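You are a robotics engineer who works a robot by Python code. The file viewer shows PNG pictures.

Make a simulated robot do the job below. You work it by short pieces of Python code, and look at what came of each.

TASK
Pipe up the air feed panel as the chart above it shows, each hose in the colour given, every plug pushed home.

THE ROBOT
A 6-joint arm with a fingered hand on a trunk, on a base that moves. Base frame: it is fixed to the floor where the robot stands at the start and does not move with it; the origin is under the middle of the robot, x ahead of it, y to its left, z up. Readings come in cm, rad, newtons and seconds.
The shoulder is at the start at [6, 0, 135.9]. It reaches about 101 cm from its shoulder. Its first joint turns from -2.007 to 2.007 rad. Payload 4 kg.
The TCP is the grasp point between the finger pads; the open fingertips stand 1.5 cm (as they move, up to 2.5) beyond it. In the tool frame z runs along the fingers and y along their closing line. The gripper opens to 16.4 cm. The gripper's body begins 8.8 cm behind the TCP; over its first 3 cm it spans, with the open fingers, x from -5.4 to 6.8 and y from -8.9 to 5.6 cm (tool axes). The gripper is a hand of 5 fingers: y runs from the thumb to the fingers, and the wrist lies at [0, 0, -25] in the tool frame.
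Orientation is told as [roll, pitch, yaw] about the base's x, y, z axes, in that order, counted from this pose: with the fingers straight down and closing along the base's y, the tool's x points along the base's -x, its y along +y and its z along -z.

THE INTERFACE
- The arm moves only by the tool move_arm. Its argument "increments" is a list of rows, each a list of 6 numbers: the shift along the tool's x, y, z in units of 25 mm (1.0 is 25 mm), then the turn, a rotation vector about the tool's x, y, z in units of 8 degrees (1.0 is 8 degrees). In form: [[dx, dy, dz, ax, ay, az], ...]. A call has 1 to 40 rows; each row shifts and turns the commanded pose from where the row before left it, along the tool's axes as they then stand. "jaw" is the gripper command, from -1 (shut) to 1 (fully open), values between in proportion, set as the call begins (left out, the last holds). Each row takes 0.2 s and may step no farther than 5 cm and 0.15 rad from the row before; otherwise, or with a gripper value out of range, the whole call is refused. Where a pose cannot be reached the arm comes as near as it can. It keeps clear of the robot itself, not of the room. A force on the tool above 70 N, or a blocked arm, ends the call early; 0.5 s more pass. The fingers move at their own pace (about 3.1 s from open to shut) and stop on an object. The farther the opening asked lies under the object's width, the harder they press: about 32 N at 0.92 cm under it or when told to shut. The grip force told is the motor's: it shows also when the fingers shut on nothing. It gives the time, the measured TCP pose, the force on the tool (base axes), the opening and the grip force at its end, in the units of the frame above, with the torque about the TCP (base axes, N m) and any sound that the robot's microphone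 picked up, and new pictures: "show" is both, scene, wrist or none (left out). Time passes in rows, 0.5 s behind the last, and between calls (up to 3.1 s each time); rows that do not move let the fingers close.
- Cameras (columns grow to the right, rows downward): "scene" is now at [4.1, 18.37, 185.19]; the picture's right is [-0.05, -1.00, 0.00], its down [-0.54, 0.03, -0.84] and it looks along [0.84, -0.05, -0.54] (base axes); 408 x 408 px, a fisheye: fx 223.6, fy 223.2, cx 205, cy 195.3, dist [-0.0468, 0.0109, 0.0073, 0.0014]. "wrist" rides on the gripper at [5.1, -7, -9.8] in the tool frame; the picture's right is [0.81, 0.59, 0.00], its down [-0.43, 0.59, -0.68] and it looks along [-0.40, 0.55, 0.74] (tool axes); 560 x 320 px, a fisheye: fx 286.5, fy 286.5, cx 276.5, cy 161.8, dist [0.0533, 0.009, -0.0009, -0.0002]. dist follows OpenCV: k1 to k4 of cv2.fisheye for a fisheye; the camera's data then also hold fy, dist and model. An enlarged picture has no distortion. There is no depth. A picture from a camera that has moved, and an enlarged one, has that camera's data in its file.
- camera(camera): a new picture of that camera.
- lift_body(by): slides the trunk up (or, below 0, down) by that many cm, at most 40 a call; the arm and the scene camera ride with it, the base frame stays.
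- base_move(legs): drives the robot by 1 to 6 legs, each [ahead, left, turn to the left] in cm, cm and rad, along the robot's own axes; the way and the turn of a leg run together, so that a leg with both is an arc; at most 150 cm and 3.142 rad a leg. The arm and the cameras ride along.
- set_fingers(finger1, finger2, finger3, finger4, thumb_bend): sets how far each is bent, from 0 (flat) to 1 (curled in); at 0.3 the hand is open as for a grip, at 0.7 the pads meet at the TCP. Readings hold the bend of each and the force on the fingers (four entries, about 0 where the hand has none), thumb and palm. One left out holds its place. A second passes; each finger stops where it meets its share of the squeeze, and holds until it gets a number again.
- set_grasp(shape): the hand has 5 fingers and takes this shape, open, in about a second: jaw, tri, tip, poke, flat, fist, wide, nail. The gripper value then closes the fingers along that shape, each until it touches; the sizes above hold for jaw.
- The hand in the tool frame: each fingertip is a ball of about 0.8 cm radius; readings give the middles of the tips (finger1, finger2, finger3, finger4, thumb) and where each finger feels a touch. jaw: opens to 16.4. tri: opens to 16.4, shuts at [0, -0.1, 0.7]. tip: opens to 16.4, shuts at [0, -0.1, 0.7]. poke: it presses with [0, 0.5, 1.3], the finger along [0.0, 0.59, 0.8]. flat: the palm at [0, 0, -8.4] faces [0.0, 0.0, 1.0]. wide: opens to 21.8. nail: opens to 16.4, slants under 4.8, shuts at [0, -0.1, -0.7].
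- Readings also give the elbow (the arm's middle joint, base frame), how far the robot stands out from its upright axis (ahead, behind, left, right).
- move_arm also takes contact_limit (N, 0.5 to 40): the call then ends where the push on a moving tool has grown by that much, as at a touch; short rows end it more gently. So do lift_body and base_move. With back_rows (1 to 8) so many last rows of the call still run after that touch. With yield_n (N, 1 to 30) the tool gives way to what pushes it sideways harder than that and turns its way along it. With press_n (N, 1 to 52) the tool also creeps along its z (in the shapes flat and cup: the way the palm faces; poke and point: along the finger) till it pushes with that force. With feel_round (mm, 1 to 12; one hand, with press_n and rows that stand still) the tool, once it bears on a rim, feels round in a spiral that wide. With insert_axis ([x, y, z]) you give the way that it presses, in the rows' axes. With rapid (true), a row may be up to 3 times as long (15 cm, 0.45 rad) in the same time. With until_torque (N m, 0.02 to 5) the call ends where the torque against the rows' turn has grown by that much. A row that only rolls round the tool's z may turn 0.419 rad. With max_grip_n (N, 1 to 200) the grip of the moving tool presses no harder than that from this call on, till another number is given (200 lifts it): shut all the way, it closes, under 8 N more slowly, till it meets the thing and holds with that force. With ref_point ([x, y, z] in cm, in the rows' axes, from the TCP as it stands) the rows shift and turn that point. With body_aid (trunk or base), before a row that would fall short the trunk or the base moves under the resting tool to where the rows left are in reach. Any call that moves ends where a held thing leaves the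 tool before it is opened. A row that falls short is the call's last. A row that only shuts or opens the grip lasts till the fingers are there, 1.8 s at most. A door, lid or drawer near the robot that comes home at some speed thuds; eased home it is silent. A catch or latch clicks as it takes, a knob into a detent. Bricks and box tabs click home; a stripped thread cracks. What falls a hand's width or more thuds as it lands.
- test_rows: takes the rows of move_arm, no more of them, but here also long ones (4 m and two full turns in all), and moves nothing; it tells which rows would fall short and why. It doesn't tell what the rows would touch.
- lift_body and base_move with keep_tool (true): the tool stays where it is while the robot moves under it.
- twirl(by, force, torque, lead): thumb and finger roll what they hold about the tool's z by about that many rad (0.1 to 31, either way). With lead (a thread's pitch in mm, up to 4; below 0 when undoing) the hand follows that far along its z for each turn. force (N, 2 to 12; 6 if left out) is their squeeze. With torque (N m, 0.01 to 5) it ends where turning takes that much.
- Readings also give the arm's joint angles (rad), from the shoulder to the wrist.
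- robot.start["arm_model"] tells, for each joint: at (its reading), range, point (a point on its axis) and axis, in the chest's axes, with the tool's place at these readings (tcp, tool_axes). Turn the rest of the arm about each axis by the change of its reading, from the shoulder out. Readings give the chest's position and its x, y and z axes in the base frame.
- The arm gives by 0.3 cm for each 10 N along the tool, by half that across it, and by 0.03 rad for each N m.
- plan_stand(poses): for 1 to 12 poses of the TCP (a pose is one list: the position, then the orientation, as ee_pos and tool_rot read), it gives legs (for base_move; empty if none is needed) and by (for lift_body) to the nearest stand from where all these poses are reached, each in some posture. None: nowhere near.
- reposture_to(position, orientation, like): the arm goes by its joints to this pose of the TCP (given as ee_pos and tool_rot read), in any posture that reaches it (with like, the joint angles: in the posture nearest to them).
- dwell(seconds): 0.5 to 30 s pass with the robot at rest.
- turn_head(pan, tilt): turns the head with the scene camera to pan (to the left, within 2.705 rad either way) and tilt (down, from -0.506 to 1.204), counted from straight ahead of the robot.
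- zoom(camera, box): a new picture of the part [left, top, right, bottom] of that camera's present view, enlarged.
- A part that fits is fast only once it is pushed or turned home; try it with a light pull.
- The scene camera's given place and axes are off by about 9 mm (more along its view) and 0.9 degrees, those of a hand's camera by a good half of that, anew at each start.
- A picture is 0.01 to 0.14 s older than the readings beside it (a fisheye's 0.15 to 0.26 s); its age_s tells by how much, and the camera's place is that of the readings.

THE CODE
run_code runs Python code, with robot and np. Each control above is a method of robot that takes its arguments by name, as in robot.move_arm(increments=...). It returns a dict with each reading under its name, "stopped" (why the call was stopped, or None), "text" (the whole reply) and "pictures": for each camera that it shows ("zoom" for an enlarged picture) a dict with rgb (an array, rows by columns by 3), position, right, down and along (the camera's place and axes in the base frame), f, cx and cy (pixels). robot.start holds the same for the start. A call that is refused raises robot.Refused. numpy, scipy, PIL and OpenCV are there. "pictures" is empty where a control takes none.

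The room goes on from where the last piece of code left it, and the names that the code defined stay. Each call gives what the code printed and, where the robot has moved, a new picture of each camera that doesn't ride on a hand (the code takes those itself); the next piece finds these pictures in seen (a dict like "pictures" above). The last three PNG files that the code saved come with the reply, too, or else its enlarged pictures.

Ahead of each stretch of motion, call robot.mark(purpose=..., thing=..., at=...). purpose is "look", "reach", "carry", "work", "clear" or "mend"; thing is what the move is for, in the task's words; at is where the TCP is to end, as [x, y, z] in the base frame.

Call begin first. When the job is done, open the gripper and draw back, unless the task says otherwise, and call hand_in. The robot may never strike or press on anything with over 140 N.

Request:
begin()

```text
The code runs in /workdir/runs/start0.
clock: 0.0
ee_pos: [39.12, 35.99, 142.65]
tool_rot: [-0.003, 0.0, 0.002]
wrist_force: [-0.9, 0.1, 0.1]
torque: [0.0, -0.02, 0.0]
grip_width: 16.42
gripper_force: 0.1
shape: jaw
bend: [0.3, 0.3, 0.3, 0.3, 0.3]
finger forces: [0.1, 0.0, 0.0, 0.0, 0.0, 0.1]
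fingertips: [[8.47, -2.75, 0.66], [5.23, 7.26, 0.65], [-5.31, 7.29, 0.72], [-8.5, -2.81, 0.72], [0.0, -9.0, 0.75]]
joint angles: [-0.824, 0.119, 0.0, 1.613, 0.0, 1.408, -0.747]
elbow: [11.35, 5.96, 170.71]
trunk travel left (down, up): [-88.7, 10.3]
robot x, y, heading: [-0.29, -0.3, 0.005]
stands out: [48.7, 30.8, 44.4, 30.8]
chest position: [0.04, 0.31, 135.92]
chest axes: [[1.0, 0.0, -0.0007], [0.0, 1.0, -0.0019], [0.0007, 0.0019, 1.0]]
head pan, tilt: [-0.052, 0.572]
at 0 s; pictures: scene
```

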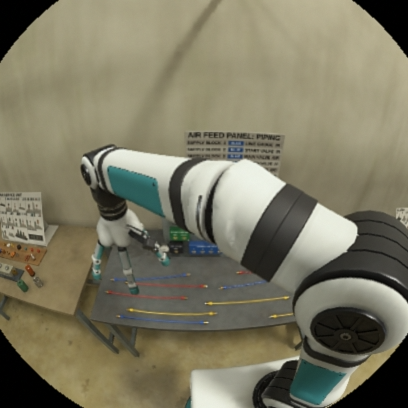

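```python
import numpy as np
from PIL import Image
print(robot.start.keys())
for k,v in robot.start.items():
    if k not in('pictures','text'): print(k,v)
for k,p in robot.start['pictures'].items():
    print(k,{a:b for a,b in p.items() if a!='rgb'})
r=robot.camera(camera='wrist')
p=r['pictures']['wrist']; print({a:b for a,b in p.items() if a!='rgb'})
Image.fromarray(p['rgb']).save('w0.png')
r=robot.zoom(camera='scene',box=[170,115,300,200])
p=r['pictures']['zoom']; print({a:b for a,b in p.items() if a!='rgb'},p['rgb'].shape)
Image.fromarray(p['rgb']).save('z0.png')
r=robot.zoom(camera='scene',box=[80,200,320,350])
p=r['pictures']['zoom']; print({a:b for a,b in p.items() if a!='rgb'},p['rgb'].shape)
Image.fromarray(p['rgb']).save('z1.png')
```

```text
dict_keys(['stopped', 'text', 'clock', 'ee_pos', 'tool_rot', 'wrist_force', 'torque', 'grip_width', 'gripper_force', 'shape', 'bend', 'finger forces', 'fingertips', 'joint angles', 'elbow', 'trunk travel left (down, up)', 'robot x, y, heading', 'stands out', 'chest position', 'chest axes', 'head pan, tilt', 'pictures', 'arm_model'])
stopped None
clock 0.0
ee_pos [39.12, 35.99, 142.65]
tool_rot [-0.003, 0.0, 0.002]
wrist_force [-0.9, 0.1, 0.1]
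torque [0.0, -0.02, 0.0]
grip_width 16.42
gripper_force 0.1
shape jaw
bend [0.3, 0.3, 0.3, 0.3, 0.3]
finger forces [0.1, 0.0, 0.0, 0.0, 0.0, 0.1]
fingertips [[8.47, -2.75, 0.66], [5.23, 7.26, 0.65], [-5.31, 7.29, 0.72], [-8.5, -2.81, 0.72], [0.0, -9.0, 0.75]]
joint angles [-0.824, 0.119, 0.0, 1.613, 0.0, 1.408, -0.747]
elbow [11.35, 5.96, 170.71]
trunk travel left (down, up) [-88.7, 10.3]
robot x, y, heading [-0.29, -0.3, 0.005]
stands out [48.7, 30.8, 44.4, 30.8]
chest position [0.04, 0.31, 135.92]
chest axes [[1.0, 0.0, -0.0007], [0.0, 1.0, -0.0019], [0.0007, 0.0019, 1.0]]
head pan, tilt [-0.052, 0.572]
arm_model {'at': [-0.82467, 0.11868, 0.0, 1.61286, 0.0007, 1.40935, -0.74648], 'range': [[-1.95477, 1.95477], [-0.31416, 2.70526], [0.0, 0.0], [0.03491, 2.56563], [-2.86234, 2.86234], [-1.41372, 1.41372], [-3.00197, 3.00197]], 'point': [[5.92, -0.24, -9.96], [5.91, -0.26, 0.04], [6.76, 0.64, 10.55], [11.35, 5.58, 34.62], [20.44, 15.41, 36.42], [38.86, 35.35, 32.07], [38.87, 35.37, 25.07]], 'axis': [[0.0007, 0.0019, -1.0], [-0.7343, 0.6788, 0.0008], [0.0, 0.0, 0.0], [-0.7343, 0.6788, 0.0008], [0.6702, 0.7251, -0.1582], [-0.7342, 0.6789, 0.0015], [0.0007, 0.0029, -1.0]], 'slides': [False, False, False, False, False, False, False], 'tcp': [38.88, 35.42, 7.07], 'tool_axes': [[-1.0, -0.0003, -0.0007], [-0.0003, 1.0, 0.0029], [0.0007, 0.0029, -1.0]]}
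scene {'position': array([  4.1 ,  18.37, 185.19]), 'right': array([-0.0531, -0.9986,  0.0019]), 'down': array([-0.541 ,  0.0271, -0.8406]), 'along': array([ 0.8393, -0.0456, -0.5417]), 'f': 223.6, 'cx': 205.0, 'cy': 195.3, 'fy': 223.2, 'dist': array([-0.0468,  0.0109,  0.0073,  0.0014]), 'model': 'fisheye', 'age_s': 0.159}
wrist {'position': array([ 33.78,  29.04, 152.56]), 'right': array([-0.81  ,  0.5865, -0.    ]), 'down': array([0.4318, 0.5964, 0.6767]), 'along': array([ 0.3969,  0.548 , -0.7364]), 'f': 286.5, 'cx': 276.5, 'cy': 161.8, 'fy': 286.5, 'dist': array([ 0.0533,  0.009 , -0.0009, -0.0002]), 'model': 'fisheye', 'age_s': 0.225}
{'position': array([ 33.78,  29.04, 152.56]), 'right': array([-0.81  ,  0.5865, -0.    ]), 'down': array([0.4318, 0.5964, 0.6767]), 'along': array([ 0.3969,  0.548 , -0.7364]), 'f': 286.5, 'cx': 276.5, 'cy': 161.8, 'fy': 286.5, 'dist': array([ 0.0533,  0.009 , -0.0009, -0.0002]), 'model': 'fisheye', 'age_s': 0.225}
{'position': array([  4.1 ,  18.37, 185.19]), 'right': array([-0.0531, -0.9986,  0.0019]), 'down': array([-0.541 ,  0.0271, -0.8406]), 'along': array([ 0.8393, -0.0456, -0.5417]), 'f': 628.4, 'cx': 104.2, 'cy': 325.2, 'age_s': 0.159} (408, 408, 3)
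{'position': array([  4.1 ,  18.37, 185.19]), 'right': array([-0.0531, -0.9986,  0.0019]), 'down': array([-0.541 ,  0.0271, -0.8406]), 'along': array([ 0.8393, -0.0456, -0.5417]), 'f': 264.0, 'cx': 215.1, 'cy': 67.5, 'age_s': 0.159} (408, 408, 3)
at 0 s; pictures: w0.png, z0.png, z1.png
```

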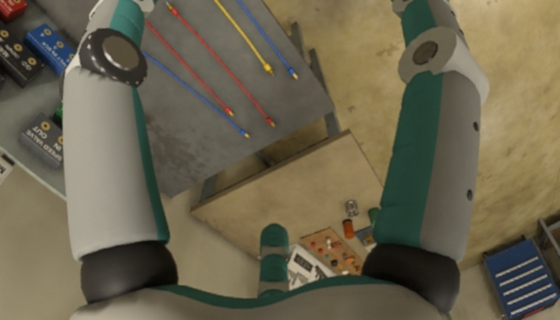

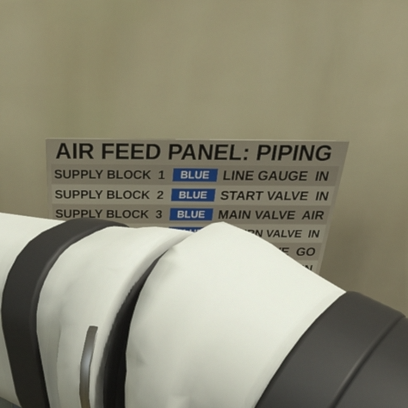

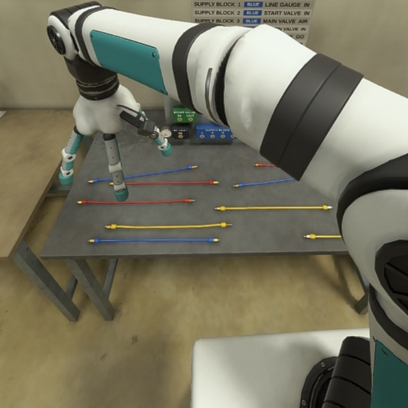

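```python
import cv2
from scipy.spatial.transform import Rotation as Rot
np.set_printoptions(precision=3,suppress=True,linewidth=150)
def ray(p,u,v):
    x=(u-p['cx'])/p['f']; y=(v-p['cy'])/p.get('fy',p['f'])
    if p.get('model')=='fisheye':
        td=np.hypot(x,y); th=td; k=p['dist']
        for _ in range(20):
            th=td/(1+k[0]*th**2+k[1]*th**4+k[2]*th**6+k[3]*th**8)
        s=np.sin(th)/max(td,1e-9); d=np.array([x*s,y*s,np.cos(th)])
    else:
        d=np.array([x,y,1.]); d/=np.linalg.norm(d)
    d=d[0]*p['right']+d[1]*p['down']+d[2]*p['along']
    return d/np.linalg.norm(d)
def proj(p,P):
    P=np.asarray(P,float); D=P-p['position']
    M=np.linalg.inv(np.array([p['right'],p['down'],p['along']]).T)
    c=D@M.T; x,y,z=c[...,0],c[...,1],c[...,2]
    if p.get('model')=='fisheye':
        r=np.hypot(x,y); th=np.arctan2(r,z); k=p['dist']
        td=th*(1+k[0]*th**2+k[1]*th**4+k[2]*th**6+k[3]*th**8); s=td/np.maximum(r,1e-9)
        return np.stack([p['cx']+p['f']*x*s,p['cy']+p['fy']*y*s],-1)
    return np.stack([p['cx']+p['f']*x/z,p['cy']+p['f']*y/z],-1)
def onz(p,u,v,z):
    d=ray(p,u,v); return p['position']+d*(z-p['position'][2])/d[2]
def tri(obs):
    A=np.zeros((3,3));b=np.zeros(3)
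    for p,u,v in obs:
        d=ray(p,u,v);M=np.eye(3)-np.outer(d,d);A+=M;b+=M@p['position']
    X=np.linalg.solve(A,b)
    return X,[float(np.linalg.norm(np.cross(X-p['position'],ray(p,u,v)))) for p,u,v in obs]
def save(p,name,s=1):
    im=Image.fromarray(p['rgb'] if isinstance(p,dict) else p)
    if s!=1: im=im.resize((int(im.width*s),int(im.height*s)),Image.LANCZOS)
    im.save(name)
def zm(cam,box):
    return robot.zoom(camera=cam,box=[float(b) for b in box])['pictures']['zoom']
a=zm('scene',[90,255,190,355]); b=zm('wrist',[200,30,350,180])
save(a,'a.png',2); save(b,'b.png',2); print(b['rgb'].shape)
```

```text
(560, 560, 3)
at 0 s; pictures: a.png, b.png
```

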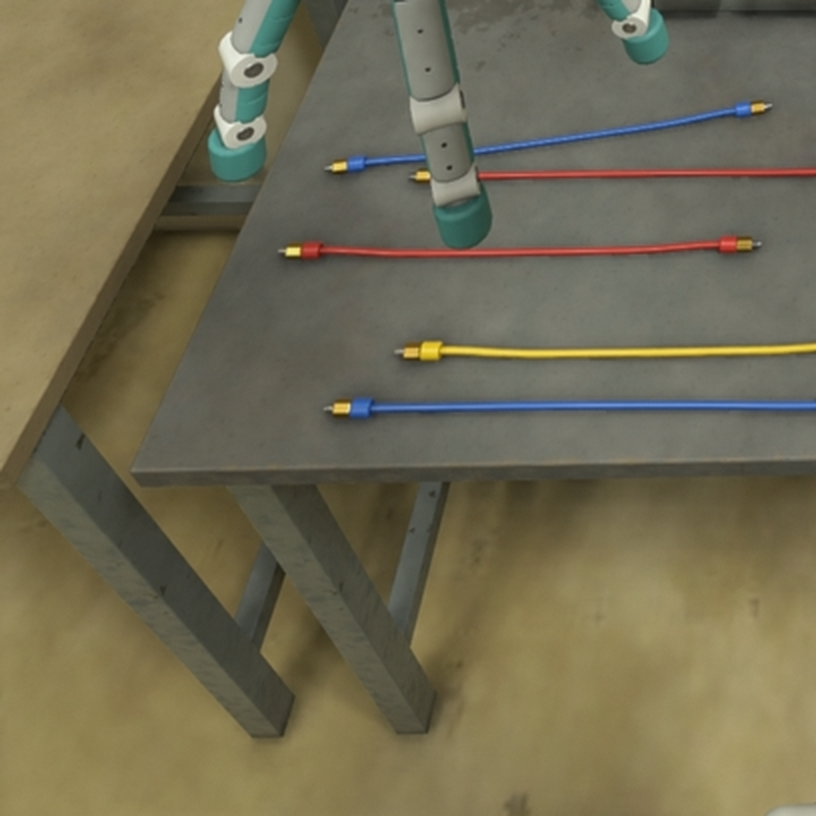

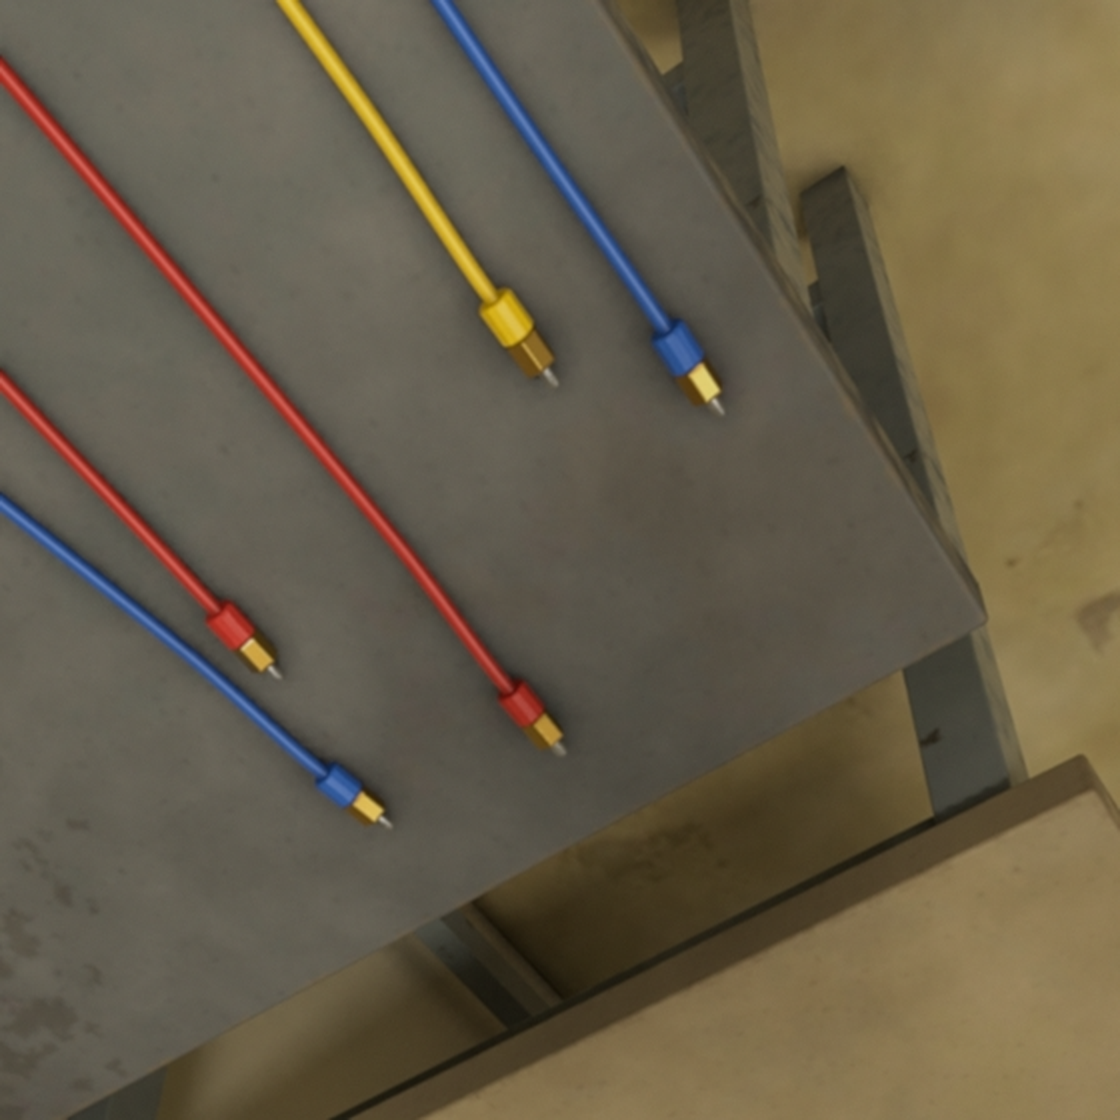

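```python
prs=[((323,409),(722,412)),((396,352),(556,384)),((278,252),(563,753)),((409,177),(281,677)),((324,169),(391,826)),((133,469),(985,620))]
for (u,v),(u2,v2) in prs:
    print(*tri([(a,u/2,v/2),(b,u2/2,v2/2)]))
print(onz(a,412/2,733/2,0),onz(a,268/2,738/2,0))
S0=robot.start['pictures']['scene']
for uv in [(92,318),(200,329),(290,322),(200,258),(105,262),(160,228),(190,370)]:
    print(uv,onz(S0,*uv,86))
```

```text
[47.435 56.759 91.875] [0.481779689760071, 0.481779689760068]
[50.757 51.89  93.526] [0.26611209418001597, 0.26611209418004383]
[59.46  64.252 93.365] [0.7644560992024276, 0.7644560992024175]
[ 61.76   52.343 100.27 ] [0.47400462883638866, 0.47400462883641087]
[65.158 61.463 96.486] [0.8347845800621055, 0.8347845800621488]
[44.714 70.723 89.561] [0.7034130043492952, 0.7034130043492782]
[51.202 70.854  0.   ] [51.687 89.023  0.   ]
(92, 318) [47.13  72.572 86.   ]
(200, 329) [44.902 18.304 86.   ]
(290, 322) [ 42.768 -24.967  86.   ]
(200, 258) [90.471 16.511 86.   ]
(105, 262) [86.26  74.434 86.   ]
(160, 228) [118.257  42.76   86.   ]
(190, 370) [24.052 23.361 86.   ]
at 0 s; pictures: none, as the robot has not moved
```

```python
R0=np.diag([-1.,1,-1])
def rpy2R(r): return Rot.from_euler('xyz',r).as_matrix()@R0
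def R2rpy(R): return Rot.from_matrix(R@R0).as_euler('xyz')
AM=robot.start['arm_model']; JI=[0,1,3,4,5,6]
def fk_chest(q):
    R=np.eye(3);t=np.zeros(3);pts=[]
    for i in range(7):
        p=np.array(AM['point'][i]);pts.append(R@p+t)
        if i==2: continue
        ax=np.array(AM['axis'][i]);ax=ax/np.linalg.norm(ax)
        Ri=Rot.from_rotvec(ax*(q[i]-AM['at'][i])).as_matrix()
        t=t+R@(p-Ri@p);R=R@Ri
    return R@np.array(AM['tcp'])+t,R@np.array(AM['tool_axes']).T,pts
ST=dict(robot.start); LOG=[]
def upd(r,quiet=False):
    global ST
    ST=r; LOG.append(r)
    if not quiet:
        print('t',r['clock'],'stop:',r['stopped'],'pos',r['ee_pos'],'rot',r['tool_rot'],'F',r['wrist_force'],'T',r['torque'],'w',r['grip_width'],'gf',r['gripper_force'],'q',r['joint angles'])
    return r
def cur(): return np.array(ST['ee_pos'],float),rpy2R(ST['tool_rot'])
def rows_from(poses,start=None):
    p,R=start if start is not None else cur(); rows=[]
    for p2,R2 in poses:
        d=R.T@(np.array(p2)-p)/2.5; w=Rot.from_matrix(R.T@R2).as_rotvec()/np.radians(8)
        rows.append([float(x) for x in np.r_[d,w]]); p,R=np.array(p2),R2
    return rows
from scipy.interpolate import PchipInterpolator
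def path(way,start=None,vmax=4.0,wmax=0.13,ease=True):
    # smooth path through waypoints [(p,R),...] -> poses per row
    p,R=start if start is not None else cur()
    P=[p]+[np.array(w[0],float) for w in way]; Rs=[R]+[w[1] for w in way]
    ang=[Rot.from_matrix(Rs[i].T@Rs[i+1]).as_rotvec() for i in range(len(way))]
    seg=[max(np.linalg.norm(P[i+1]-P[i])/vmax,np.linalg.norm(ang[i])/wmax,1e-3) for i in range(len(way))]
    s=np.r_[0,np.cumsum(seg)]
    f=PchipInterpolator(s,np.array(P)) if len(way)>1 else (lambda x:P[0]+(P[1]-P[0])*x/s[-1])
    def at(x):
        i=min(np.searchsorted(s,x,side='right')-1,len(way)-1)
        return f(x),Rs[i]@Rot.from_rotvec(ang[i]*(x-s[i])/seg[i]).as_matrix()
    xs=np.linspace(0,s[-1],300); ps=[at(x) for x in xs]
    c=np.r_[0,np.cumsum([max(np.linalg.norm(ps[i+1][0]-ps[i][0])/vmax,Rot.from_matrix(ps[i][1].T@ps[i+1][1]).magnitude()/wmax)+1e-9 for i in range(299)])]
    n=int(np.ceil(c[-1]+(1.0 if ease else 0)));n=max(n,1)
    wts=np.ones(n)
    if ease and n>2: wts[0]=.5;wts[-1]=.5
    u=np.cumsum(wts)/wts.sum()*c[-1]
    return [at(np.interp(x,c,xs)) for x in u]
def go(way,vmax=4.0,wmax=0.13,ease=True,start=None,quiet=False,**kw):
    rows=rows_from(path(way,start,vmax,wmax,ease),start)
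    assert len(rows)<=40,len(rows)
    return upd(robot.move_arm(increments=rows,**kw),quiet)
print(fk_chest(ST['joint angles'])[0])
way=[([52,8,141],rpy2R([0,0,-0.5])),([46,-28,140],rpy2R([0,0,-1.0]))]
print(robot.test_rows(increments=rows_from(path(way)))['text'])
robot.mark(purpose='look',thing='chart and air feed panel',at=[46,-28,140])
r=go(way)
```

```text
[38.938 35.41   7.049]
every row is in reach
fingertips at the last pose, as now bent (base frame): [[38.8, -22.5, 139.3], [49.0, -19.8, 139.3], [54.8, -28.7, 139.2], [48.0, -36.8, 139.2], [38.2, -33.0, 139.2]]
t 4.8 stop: None pos [45.96, -28.07, 140.13] rot [0.003, -0.001, -1.0] F [0.4, 0.9, 0.2] T [0.02, 0.0, 0.01] w 16.42 gf 0.1 q [0.614, 0.129, 0.0, 1.665, 0.002, 1.346, -1.185]
at 5 s; pictures: scene
```

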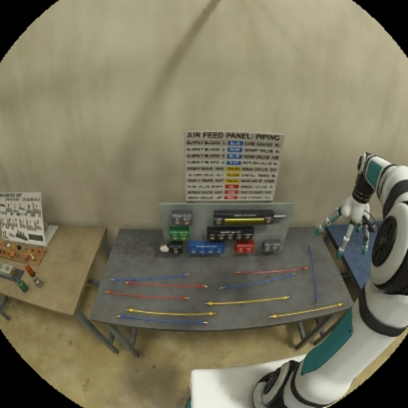

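```python
S1=seen['scene']
c1=zm('scene',[180,118,290,208]); save(c1,'chart.png',2.5)
p1=zm('scene',[152,192,226,266]); p2=zm('scene',[220,192,294,266])
save(p1,'p1.png',2.5); save(p2,'p2.png',2.5)
```

```text
at 5 s; pictures: chart.png, p1.png, p2.png
```

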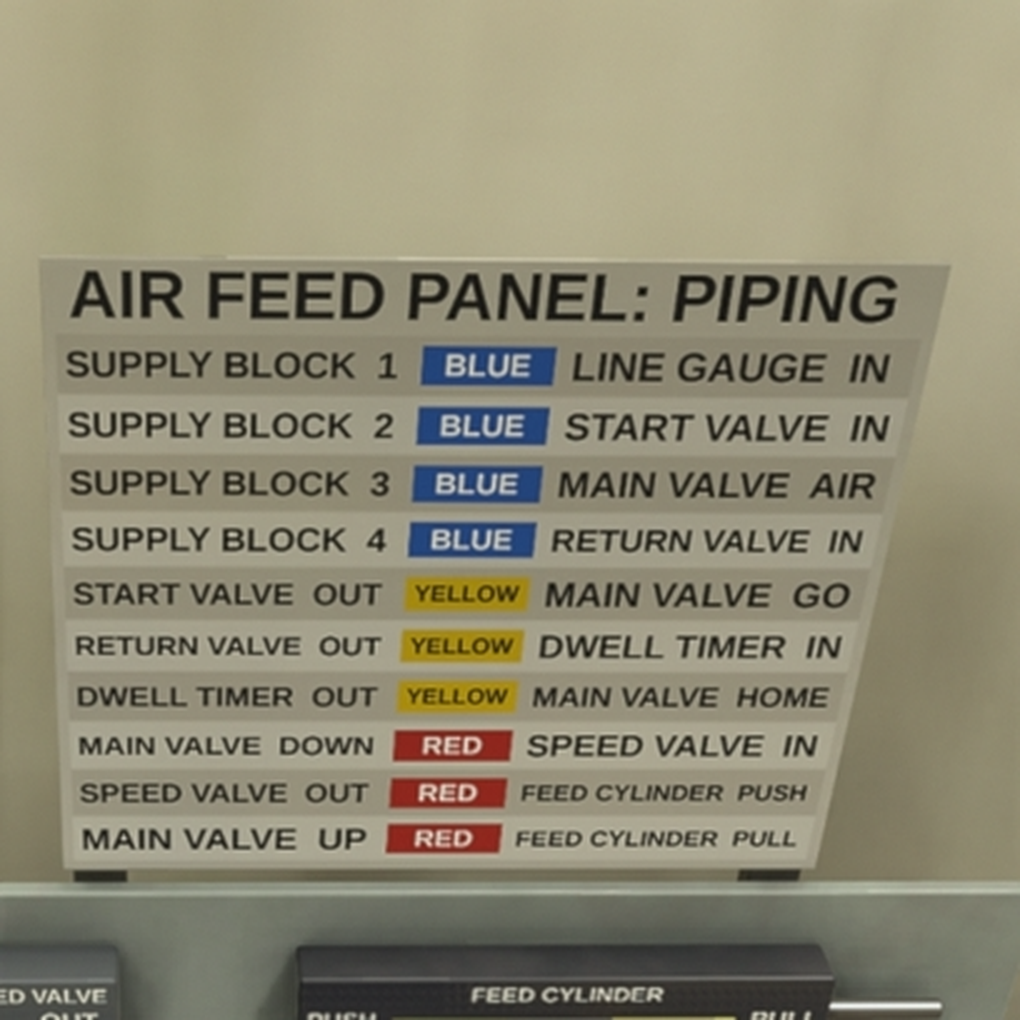

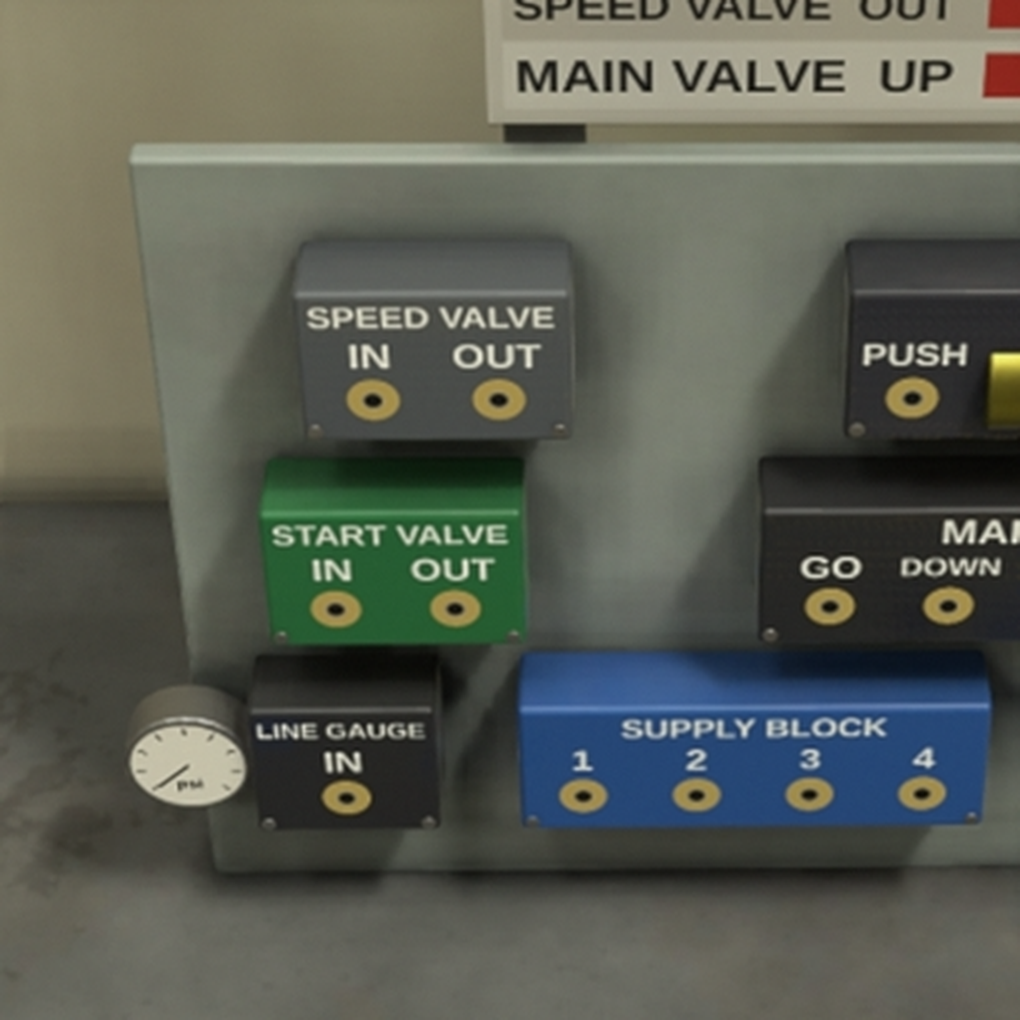

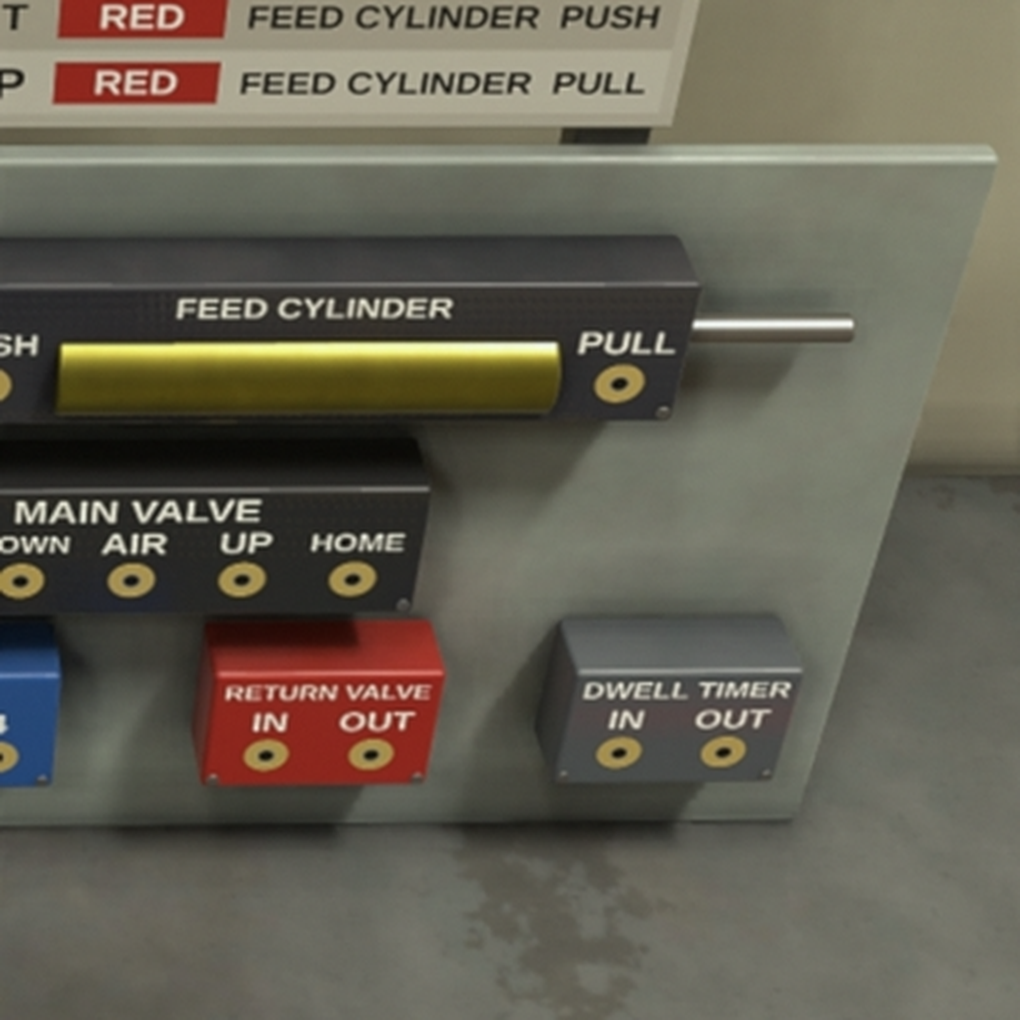

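```python
h1=zm('scene',[95,235,225,345]); h2=zm('scene',[195,215,355,345])
save(h1,'h1.png',2.5); save(h2,'h2.png',2.5)
W1=robot.camera(camera='wrist')['pictures']['wrist']; save(W1,'w1.png',2)
print({k:v for k,v in W1.items() if k!='rgb'})
print({k:v for k,v in S1.items() if k!='rgb'})
print(ST['text'])
```

```text
{'position': array([ 37.26, -27.6 , 149.93]), 'right': array([0.057, 0.998, 0.   ]), 'down': array([ 0.733, -0.042,  0.678]), 'along': array([ 0.677, -0.038, -0.735]), 'f': 286.5, 'cx': 276.5, 'cy': 161.8, 'fy': 286.5, 'dist': array([ 0.053,  0.009, -0.001, -0.   ]), 'model': 'fisheye', 'age_s': 0.208}
{'position': array([  4.14,  18.02, 185.22]), 'right': array([-0.053, -0.999,  0.   ]), 'down': array([-0.541,  0.029, -0.84 ]), 'along': array([ 0.839, -0.045, -0.542]), 'f': 223.6, 'cx': 205.0, 'cy': 195.3, 'fy': 223.2, 'dist': array([-0.047,  0.011,  0.007,  0.001]), 'model': 'fisheye', 'age_s': 0.175}
clock: 4.8
ee_pos: [45.96, -28.07, 140.13]
tool_rot: [0.003, -0.001, -1.0]
wrist_force: [0.4, 0.9, 0.2]
torque: [0.02, 0.0, 0.01]
grip_width: 16.42
gripper_force: 0.1
shape: jaw
bend: [0.3, 0.3, 0.3, 0.3, 0.3]
finger forces: [0.0, 0.1, 0.0, 0.0, 0.0, 0.0]
fingertips: [[8.47, -2.75, 0.66], [5.23, 7.26, 0.65], [-5.31, 7.29, 0.72], [-8.5, -2.81, 0.72], [0.0, -9.0, 0.75]]
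joint angles: [0.614, 0.129, 0.0, 1.665, 0.002, 1.346, -1.185]
elbow: [13.22, -4.87, 170.45]
joints allow a turn about the tool's z of: [4.189, -1.745]
trunk travel left (down, up): [-88.7, 10.3]
robot x, y, heading: [-0.29, -0.3, 0.005]
stands out: [55.9, 30.8, 30.8, 37.9]
chest position: [0.13, 0.01, 135.8]
chest axes: [[1.0, 0.0, -0.0009], [0.0, 1.0, 0.0], [0.0009, 0.0, 1.0]]
head pan, tilt: [-0.052, 0.572]
at 5 s; pictures: h1.png, h2.png, w1.png
```

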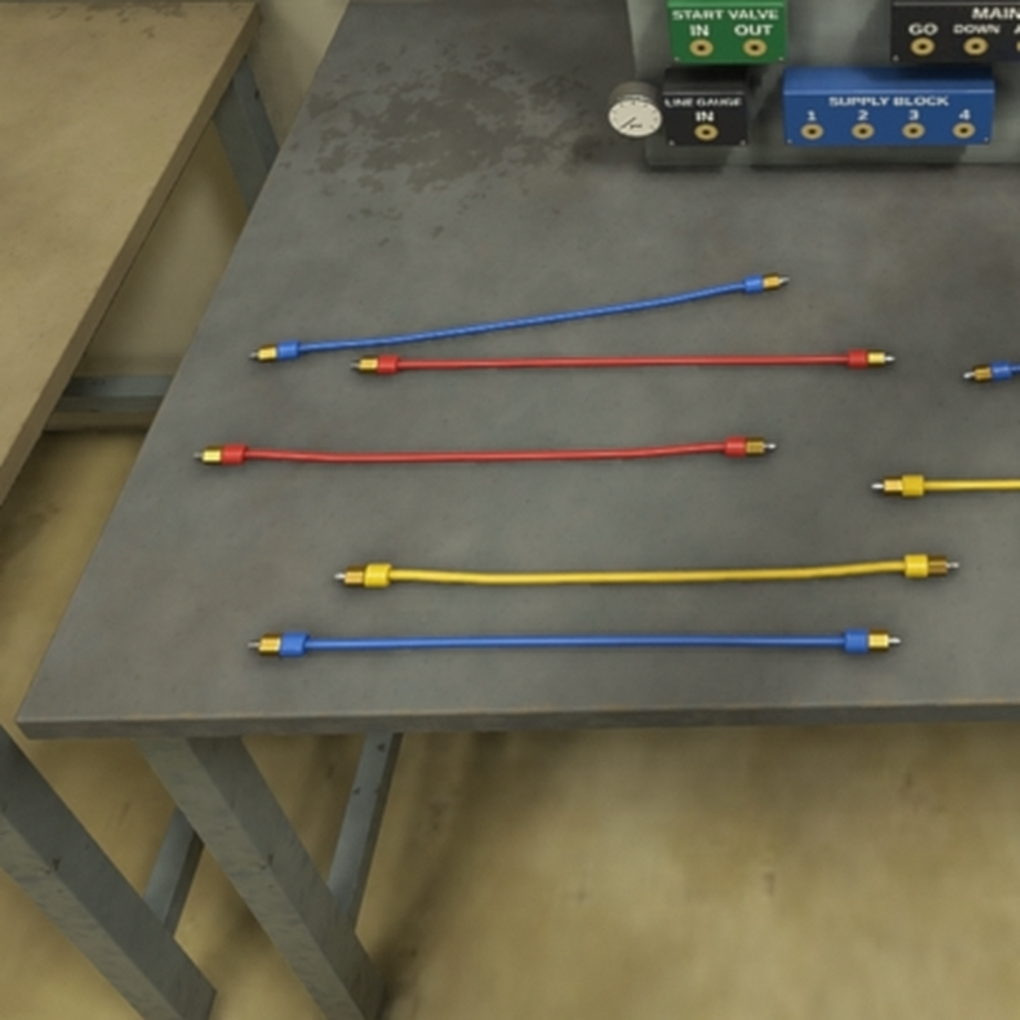

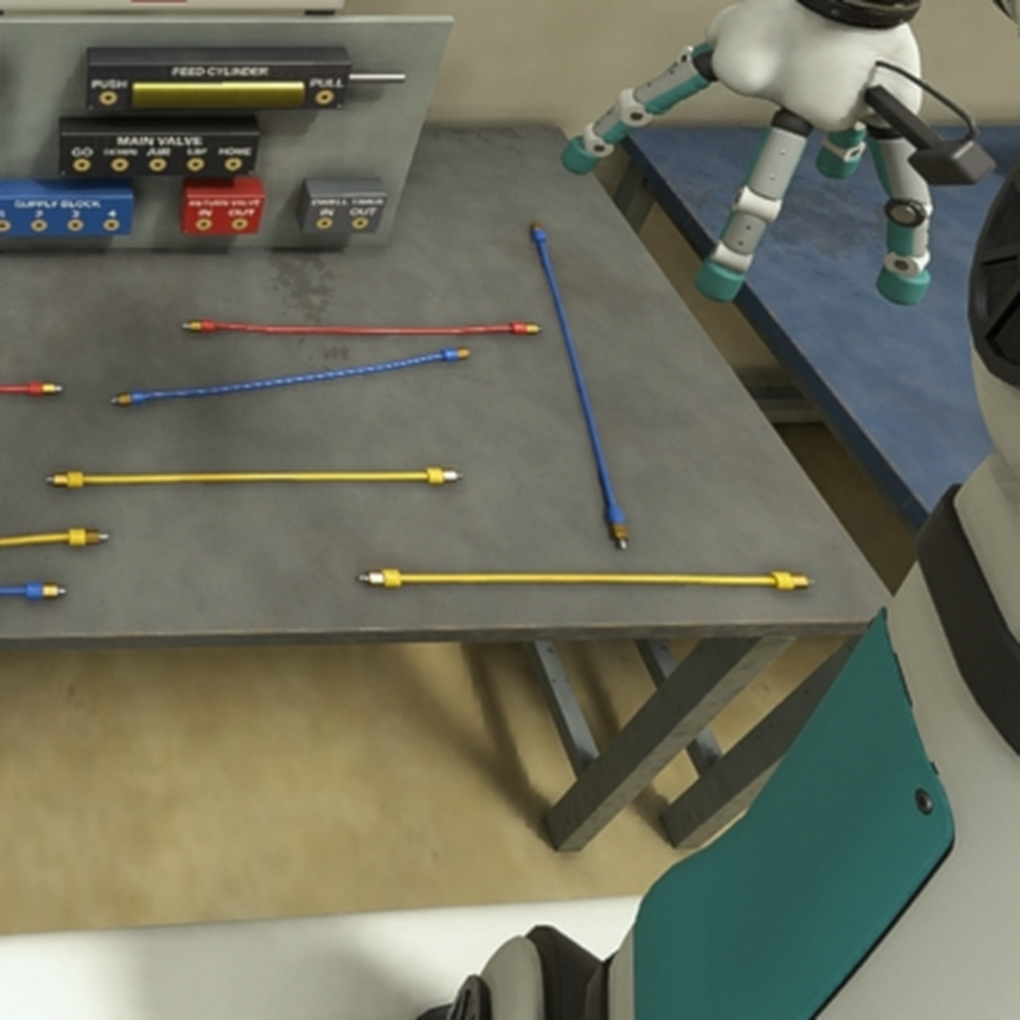

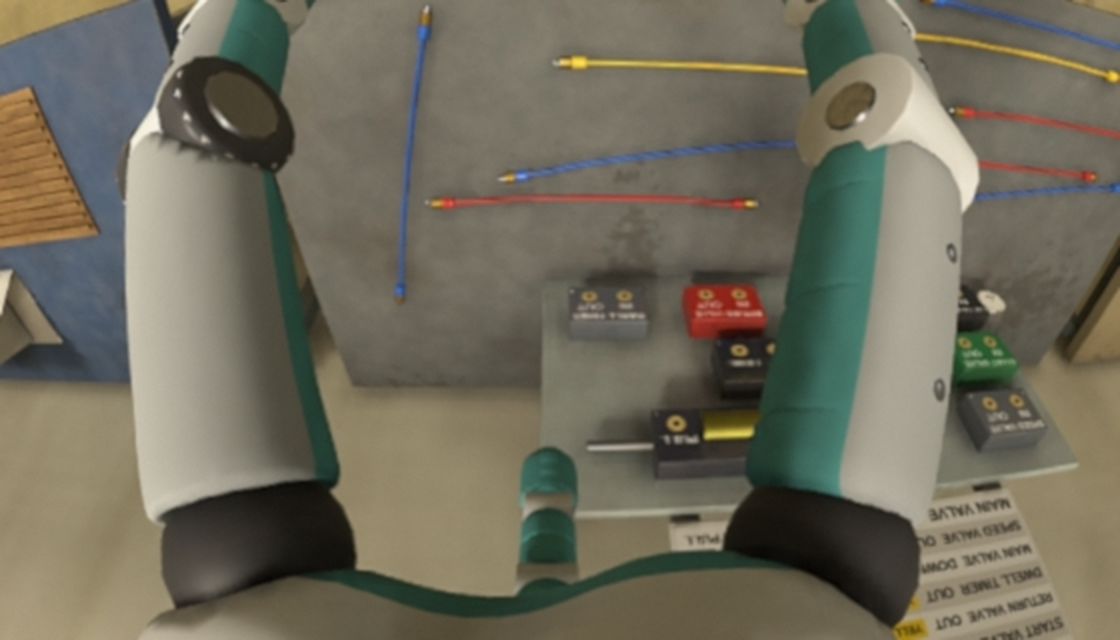

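```python
w_a=zm('wrist',[265,125,395,255]); w_b=zm('wrist',[450,120,550,220]); w_c=zm('wrist',[180,0,340,160])
save(w_a,'a.png',2);save(w_b,'b.png',2);save(w_c,'c.png',2)
```

```text
at 5 s; pictures: a.png, b.png, c.png
```

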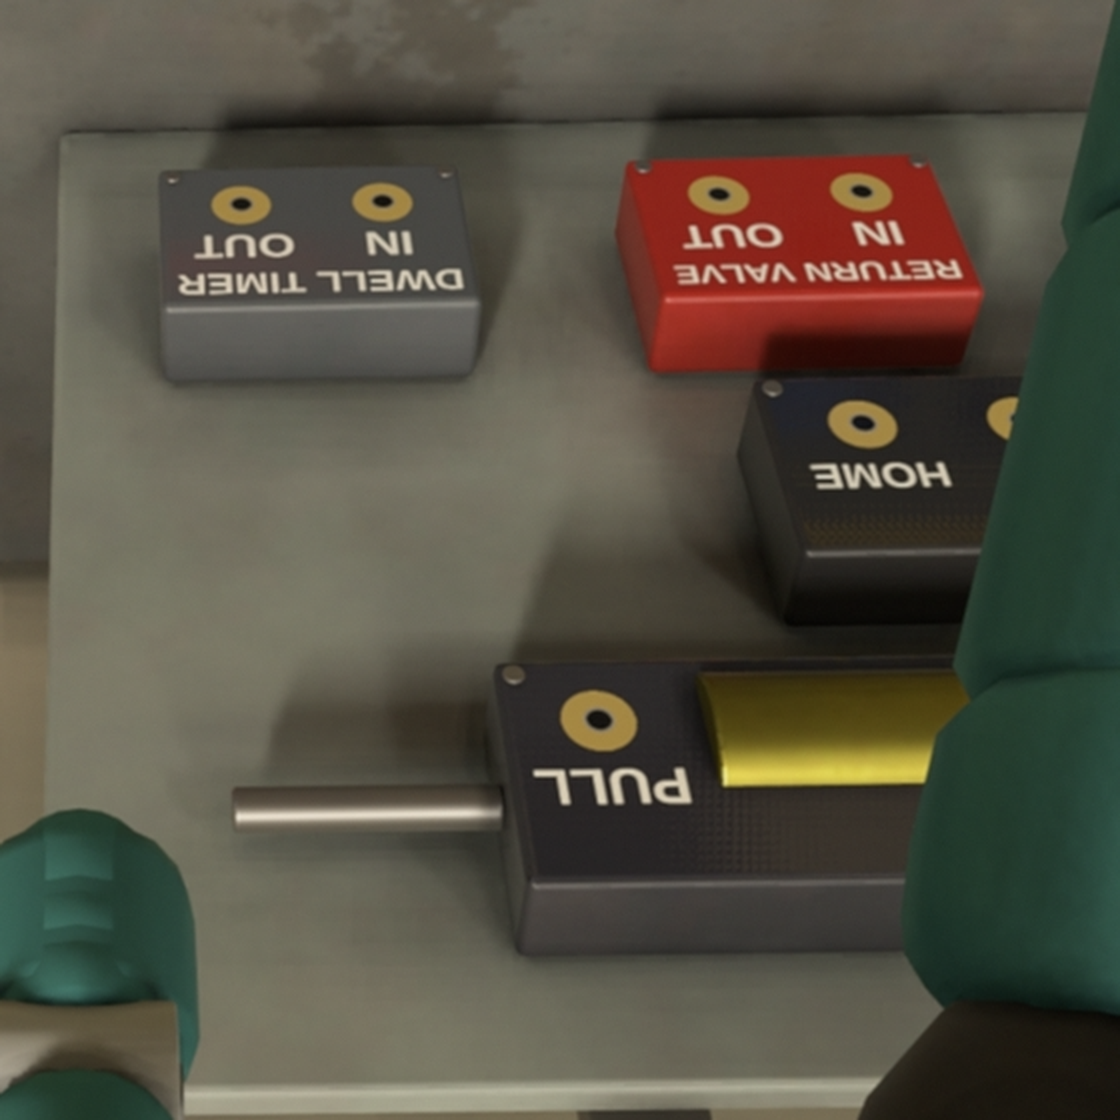

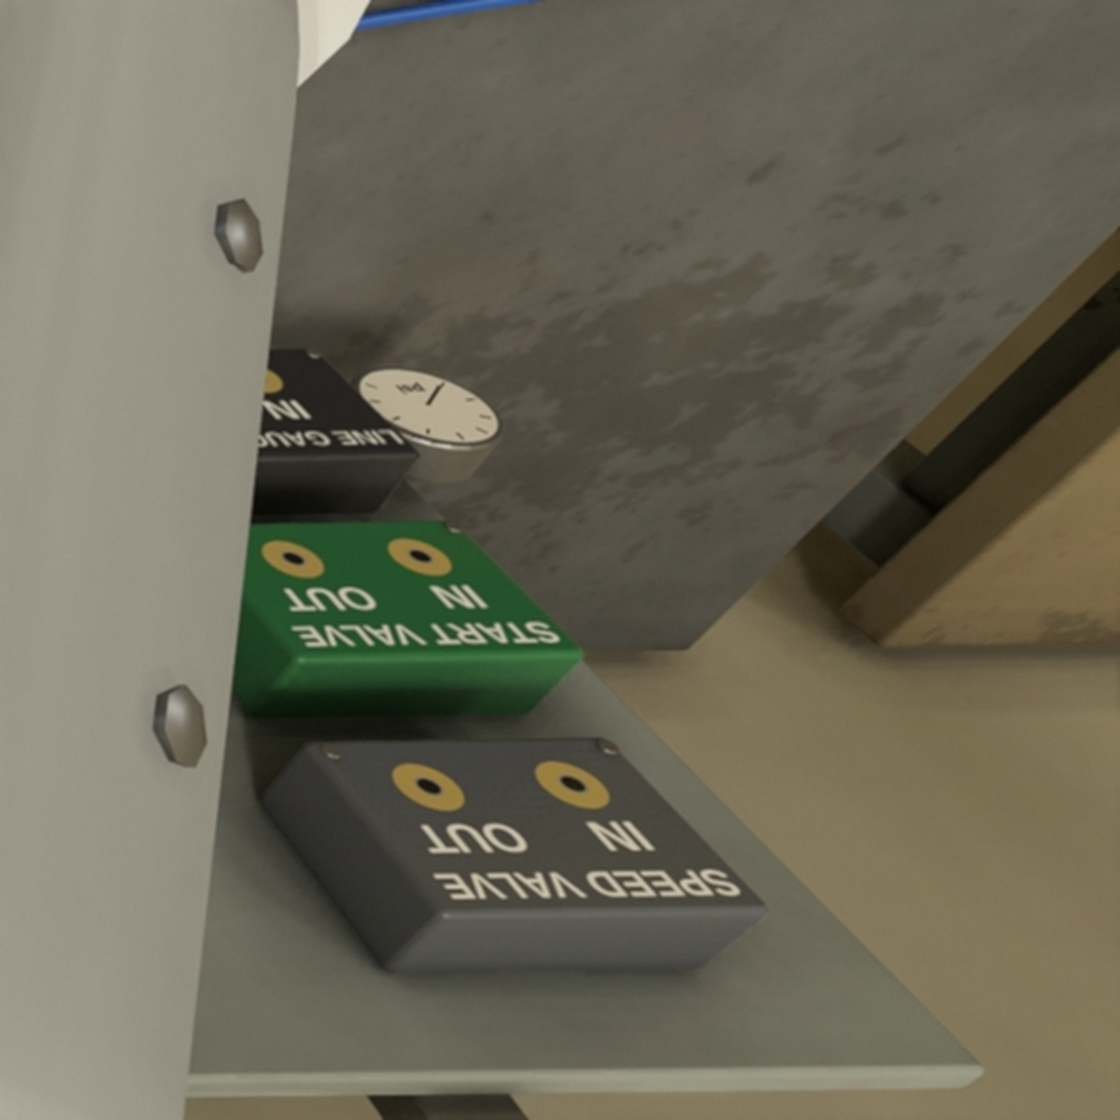

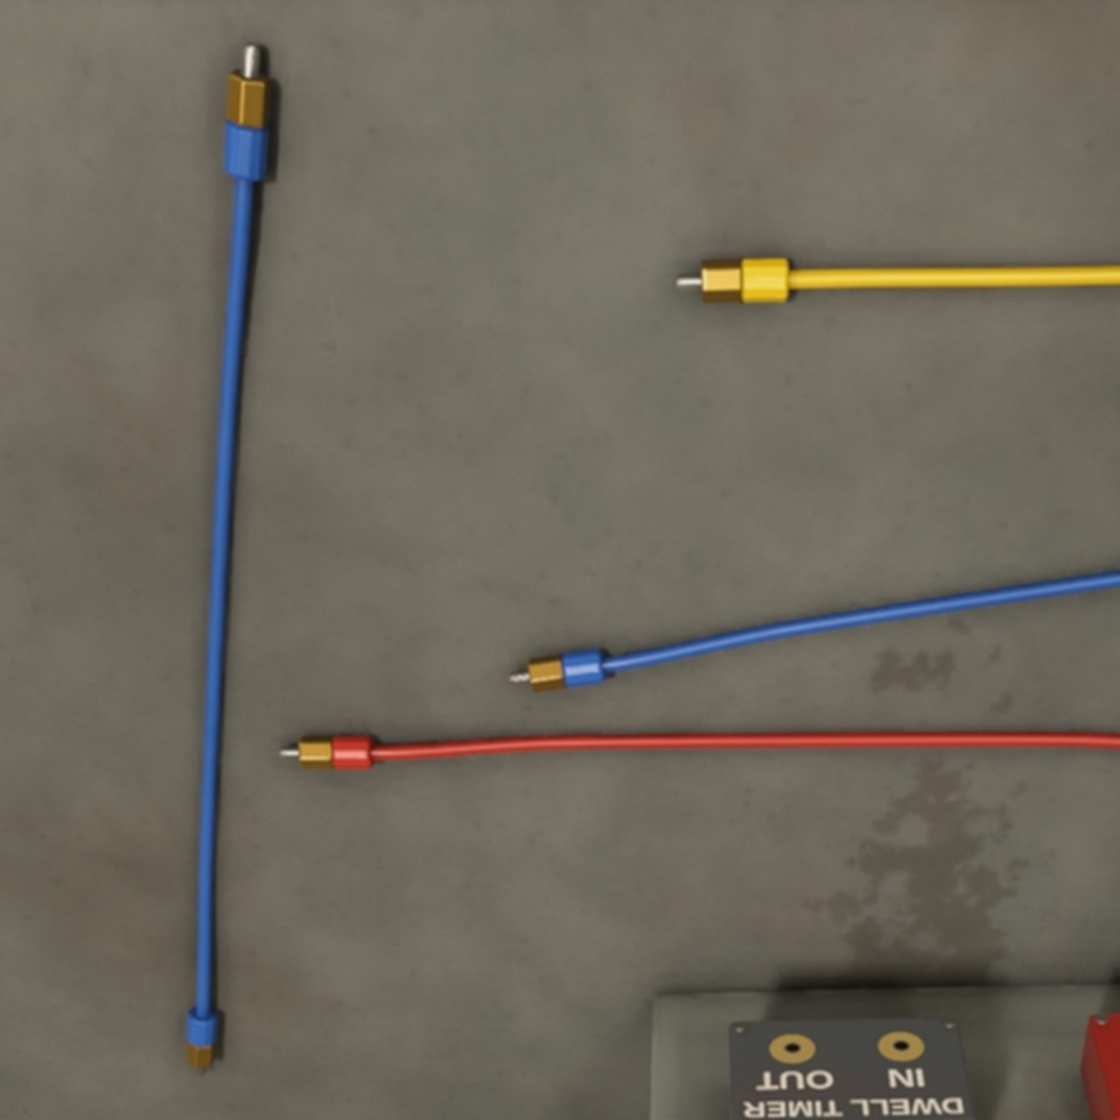

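```python
def px(u,v,s): return ((u+0.5)/s-0.5,(v+0.5)/s-0.5)
OBS=[] # (name, cam type, pic, u,v, sigma px)
def add(name,kind,p,u,v,s,sig=0.5,st=None): OBS.append((name,kind,{k:w for k,w in p.items() if k!='rgb'},*px(u,v,s),sig))
for n,(u,v) in dict(SPin=(373,401),SPout=(499,400),PUSH=(912,398),STin=(336,609),STout=(456,608),GO=(830,606),DOWN=(949,606),LG=(347,797),S1=(583,796),S2=(697,795),S3=(809,794),S4=(922,793),TL=(133,147),BL=(218,870)).items(): add(n,'s',p1,u,v,2.5)
for n,(u,v) in dict(PULL=(620,384),DOWN=(21,581),AIR=(131,580),UP=(242,580),HOME=(353,579),RVin=(266,755),RVout=(371,754),DTin=(619,752),DTout=(724,752),BR=(795,819),TR=(996,150)).items(): add(n,'s',p2,u,v,2.5)
for n,(u,v) in dict(DTout=(241,204),DTin=(383,201),RVout=(719,195),RVin=(861,191),HOME=(863,423),PULL=(599,720),BR=(62,134)).items(): add(n,'w',w_a,u,v,2,1)
for n,(u,v) in dict(STout=(293,558),STin=(420,556),SPout=(428,786),SPin=(572,784),TL=(981,1074)).items(): add(n,'w',w_b,u,v,2,1)
for n,(u,v) in dict(B4a=(253,45),Y2R=(677,282),B3R=(510,678),R3R=(280,753)).items(): add(n,'w',w_c,u,v,2,1)
for n,(u,v) in dict(B4a=(623,548),Y2R=(461,476),B3R=(474,353),R3R=(544,329)).items(): add(n,'s',h2,u,v,2.5,1)
for n,((u,v),(u2,v2)) in zip(['B1L','Y1L','R1L','R2L','B2L','corner'],prs):
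    add(n,'s',a,u,v,2,0.7); add(n,'w',b,u2,v2,2,1)
names=sorted(set(o[0] for o in OBS))
for n in names:
    oo=[(o[2],o[3],o[4]) for o in OBS if o[0]==n]
    if len(set(o[1] for o in OBS if o[0]==n))>1: print(n,*tri(oo))
```

```text
B1L [47.426 56.737 91.957] [0.5182147592566967, 0.5182147592566853]
B2L [65.16  61.462 96.522] [0.8769382099887821, 0.8769382099887927]
B3R [ 70.129 -35.912  88.543] [0.24666047715852663, 0.24666047715852185]
B4a [ 48.505 -41.388  87.823] [0.12382986041018018, 0.12382986041017333]
BR [ 87.032 -31.483  87.6  ] [0.5835657614793561, 0.583565761479336]
DTin [ 84.261 -21.149  95.414] [0.6907188371471473, 0.6907188371471273]
DTout [ 83.883 -25.604  95.635] [0.6449566537021624, 0.6449566537021814]
HOME [ 85.138  -8.56  105.212] [0.8307805583129955, 0.8307805583129975]
PULL [ 84.55 -17.79 115.68] [0.8735114677071968, 0.8735114677071968]
R1L [59.468 64.253 93.394] [0.8059243024137746, 0.805924302413786]
R2L [ 61.692  52.296 100.421] [0.5128624452079946, 0.5128624452080093]
R3R [ 72.127 -45.083  89.746] [0.208099988824155, 0.20809998882413733]
RVin [85.385 -5.984 94.756] [0.7771438777967546, 0.7771438777967363]
RVout [ 85.079 -10.516  94.947] [0.7377095772775217, 0.7377095772775133]
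SPin [ 87.254  27.024 114.941] [1.0725487196376189, 1.0725487196375743]
SPout [ 87.023  22.353 114.983] [1.0655932759157674, 1.0655932759157702]
STin [ 87.35   29.106 104.471] [1.0489586662979844, 1.0489586662979609]
STout [ 87.099  24.416 104.541] [1.0380946615331175, 1.038094661533136]
TL [ 91.436  35.509 123.462] [1.3791588001308341, 1.379158800130826]
Y1L [50.73  51.859 93.645] [0.30183588328929684, 0.30183588328927935]
Y2R [ 56.469 -28.697  87.342] [0.1657857984430987, 0.16578579844310104]
corner [44.729 70.731 89.571] [0.7415605474813531, 0.7415605474813477]
at 5 s; pictures: none, as the robot has not moved
```

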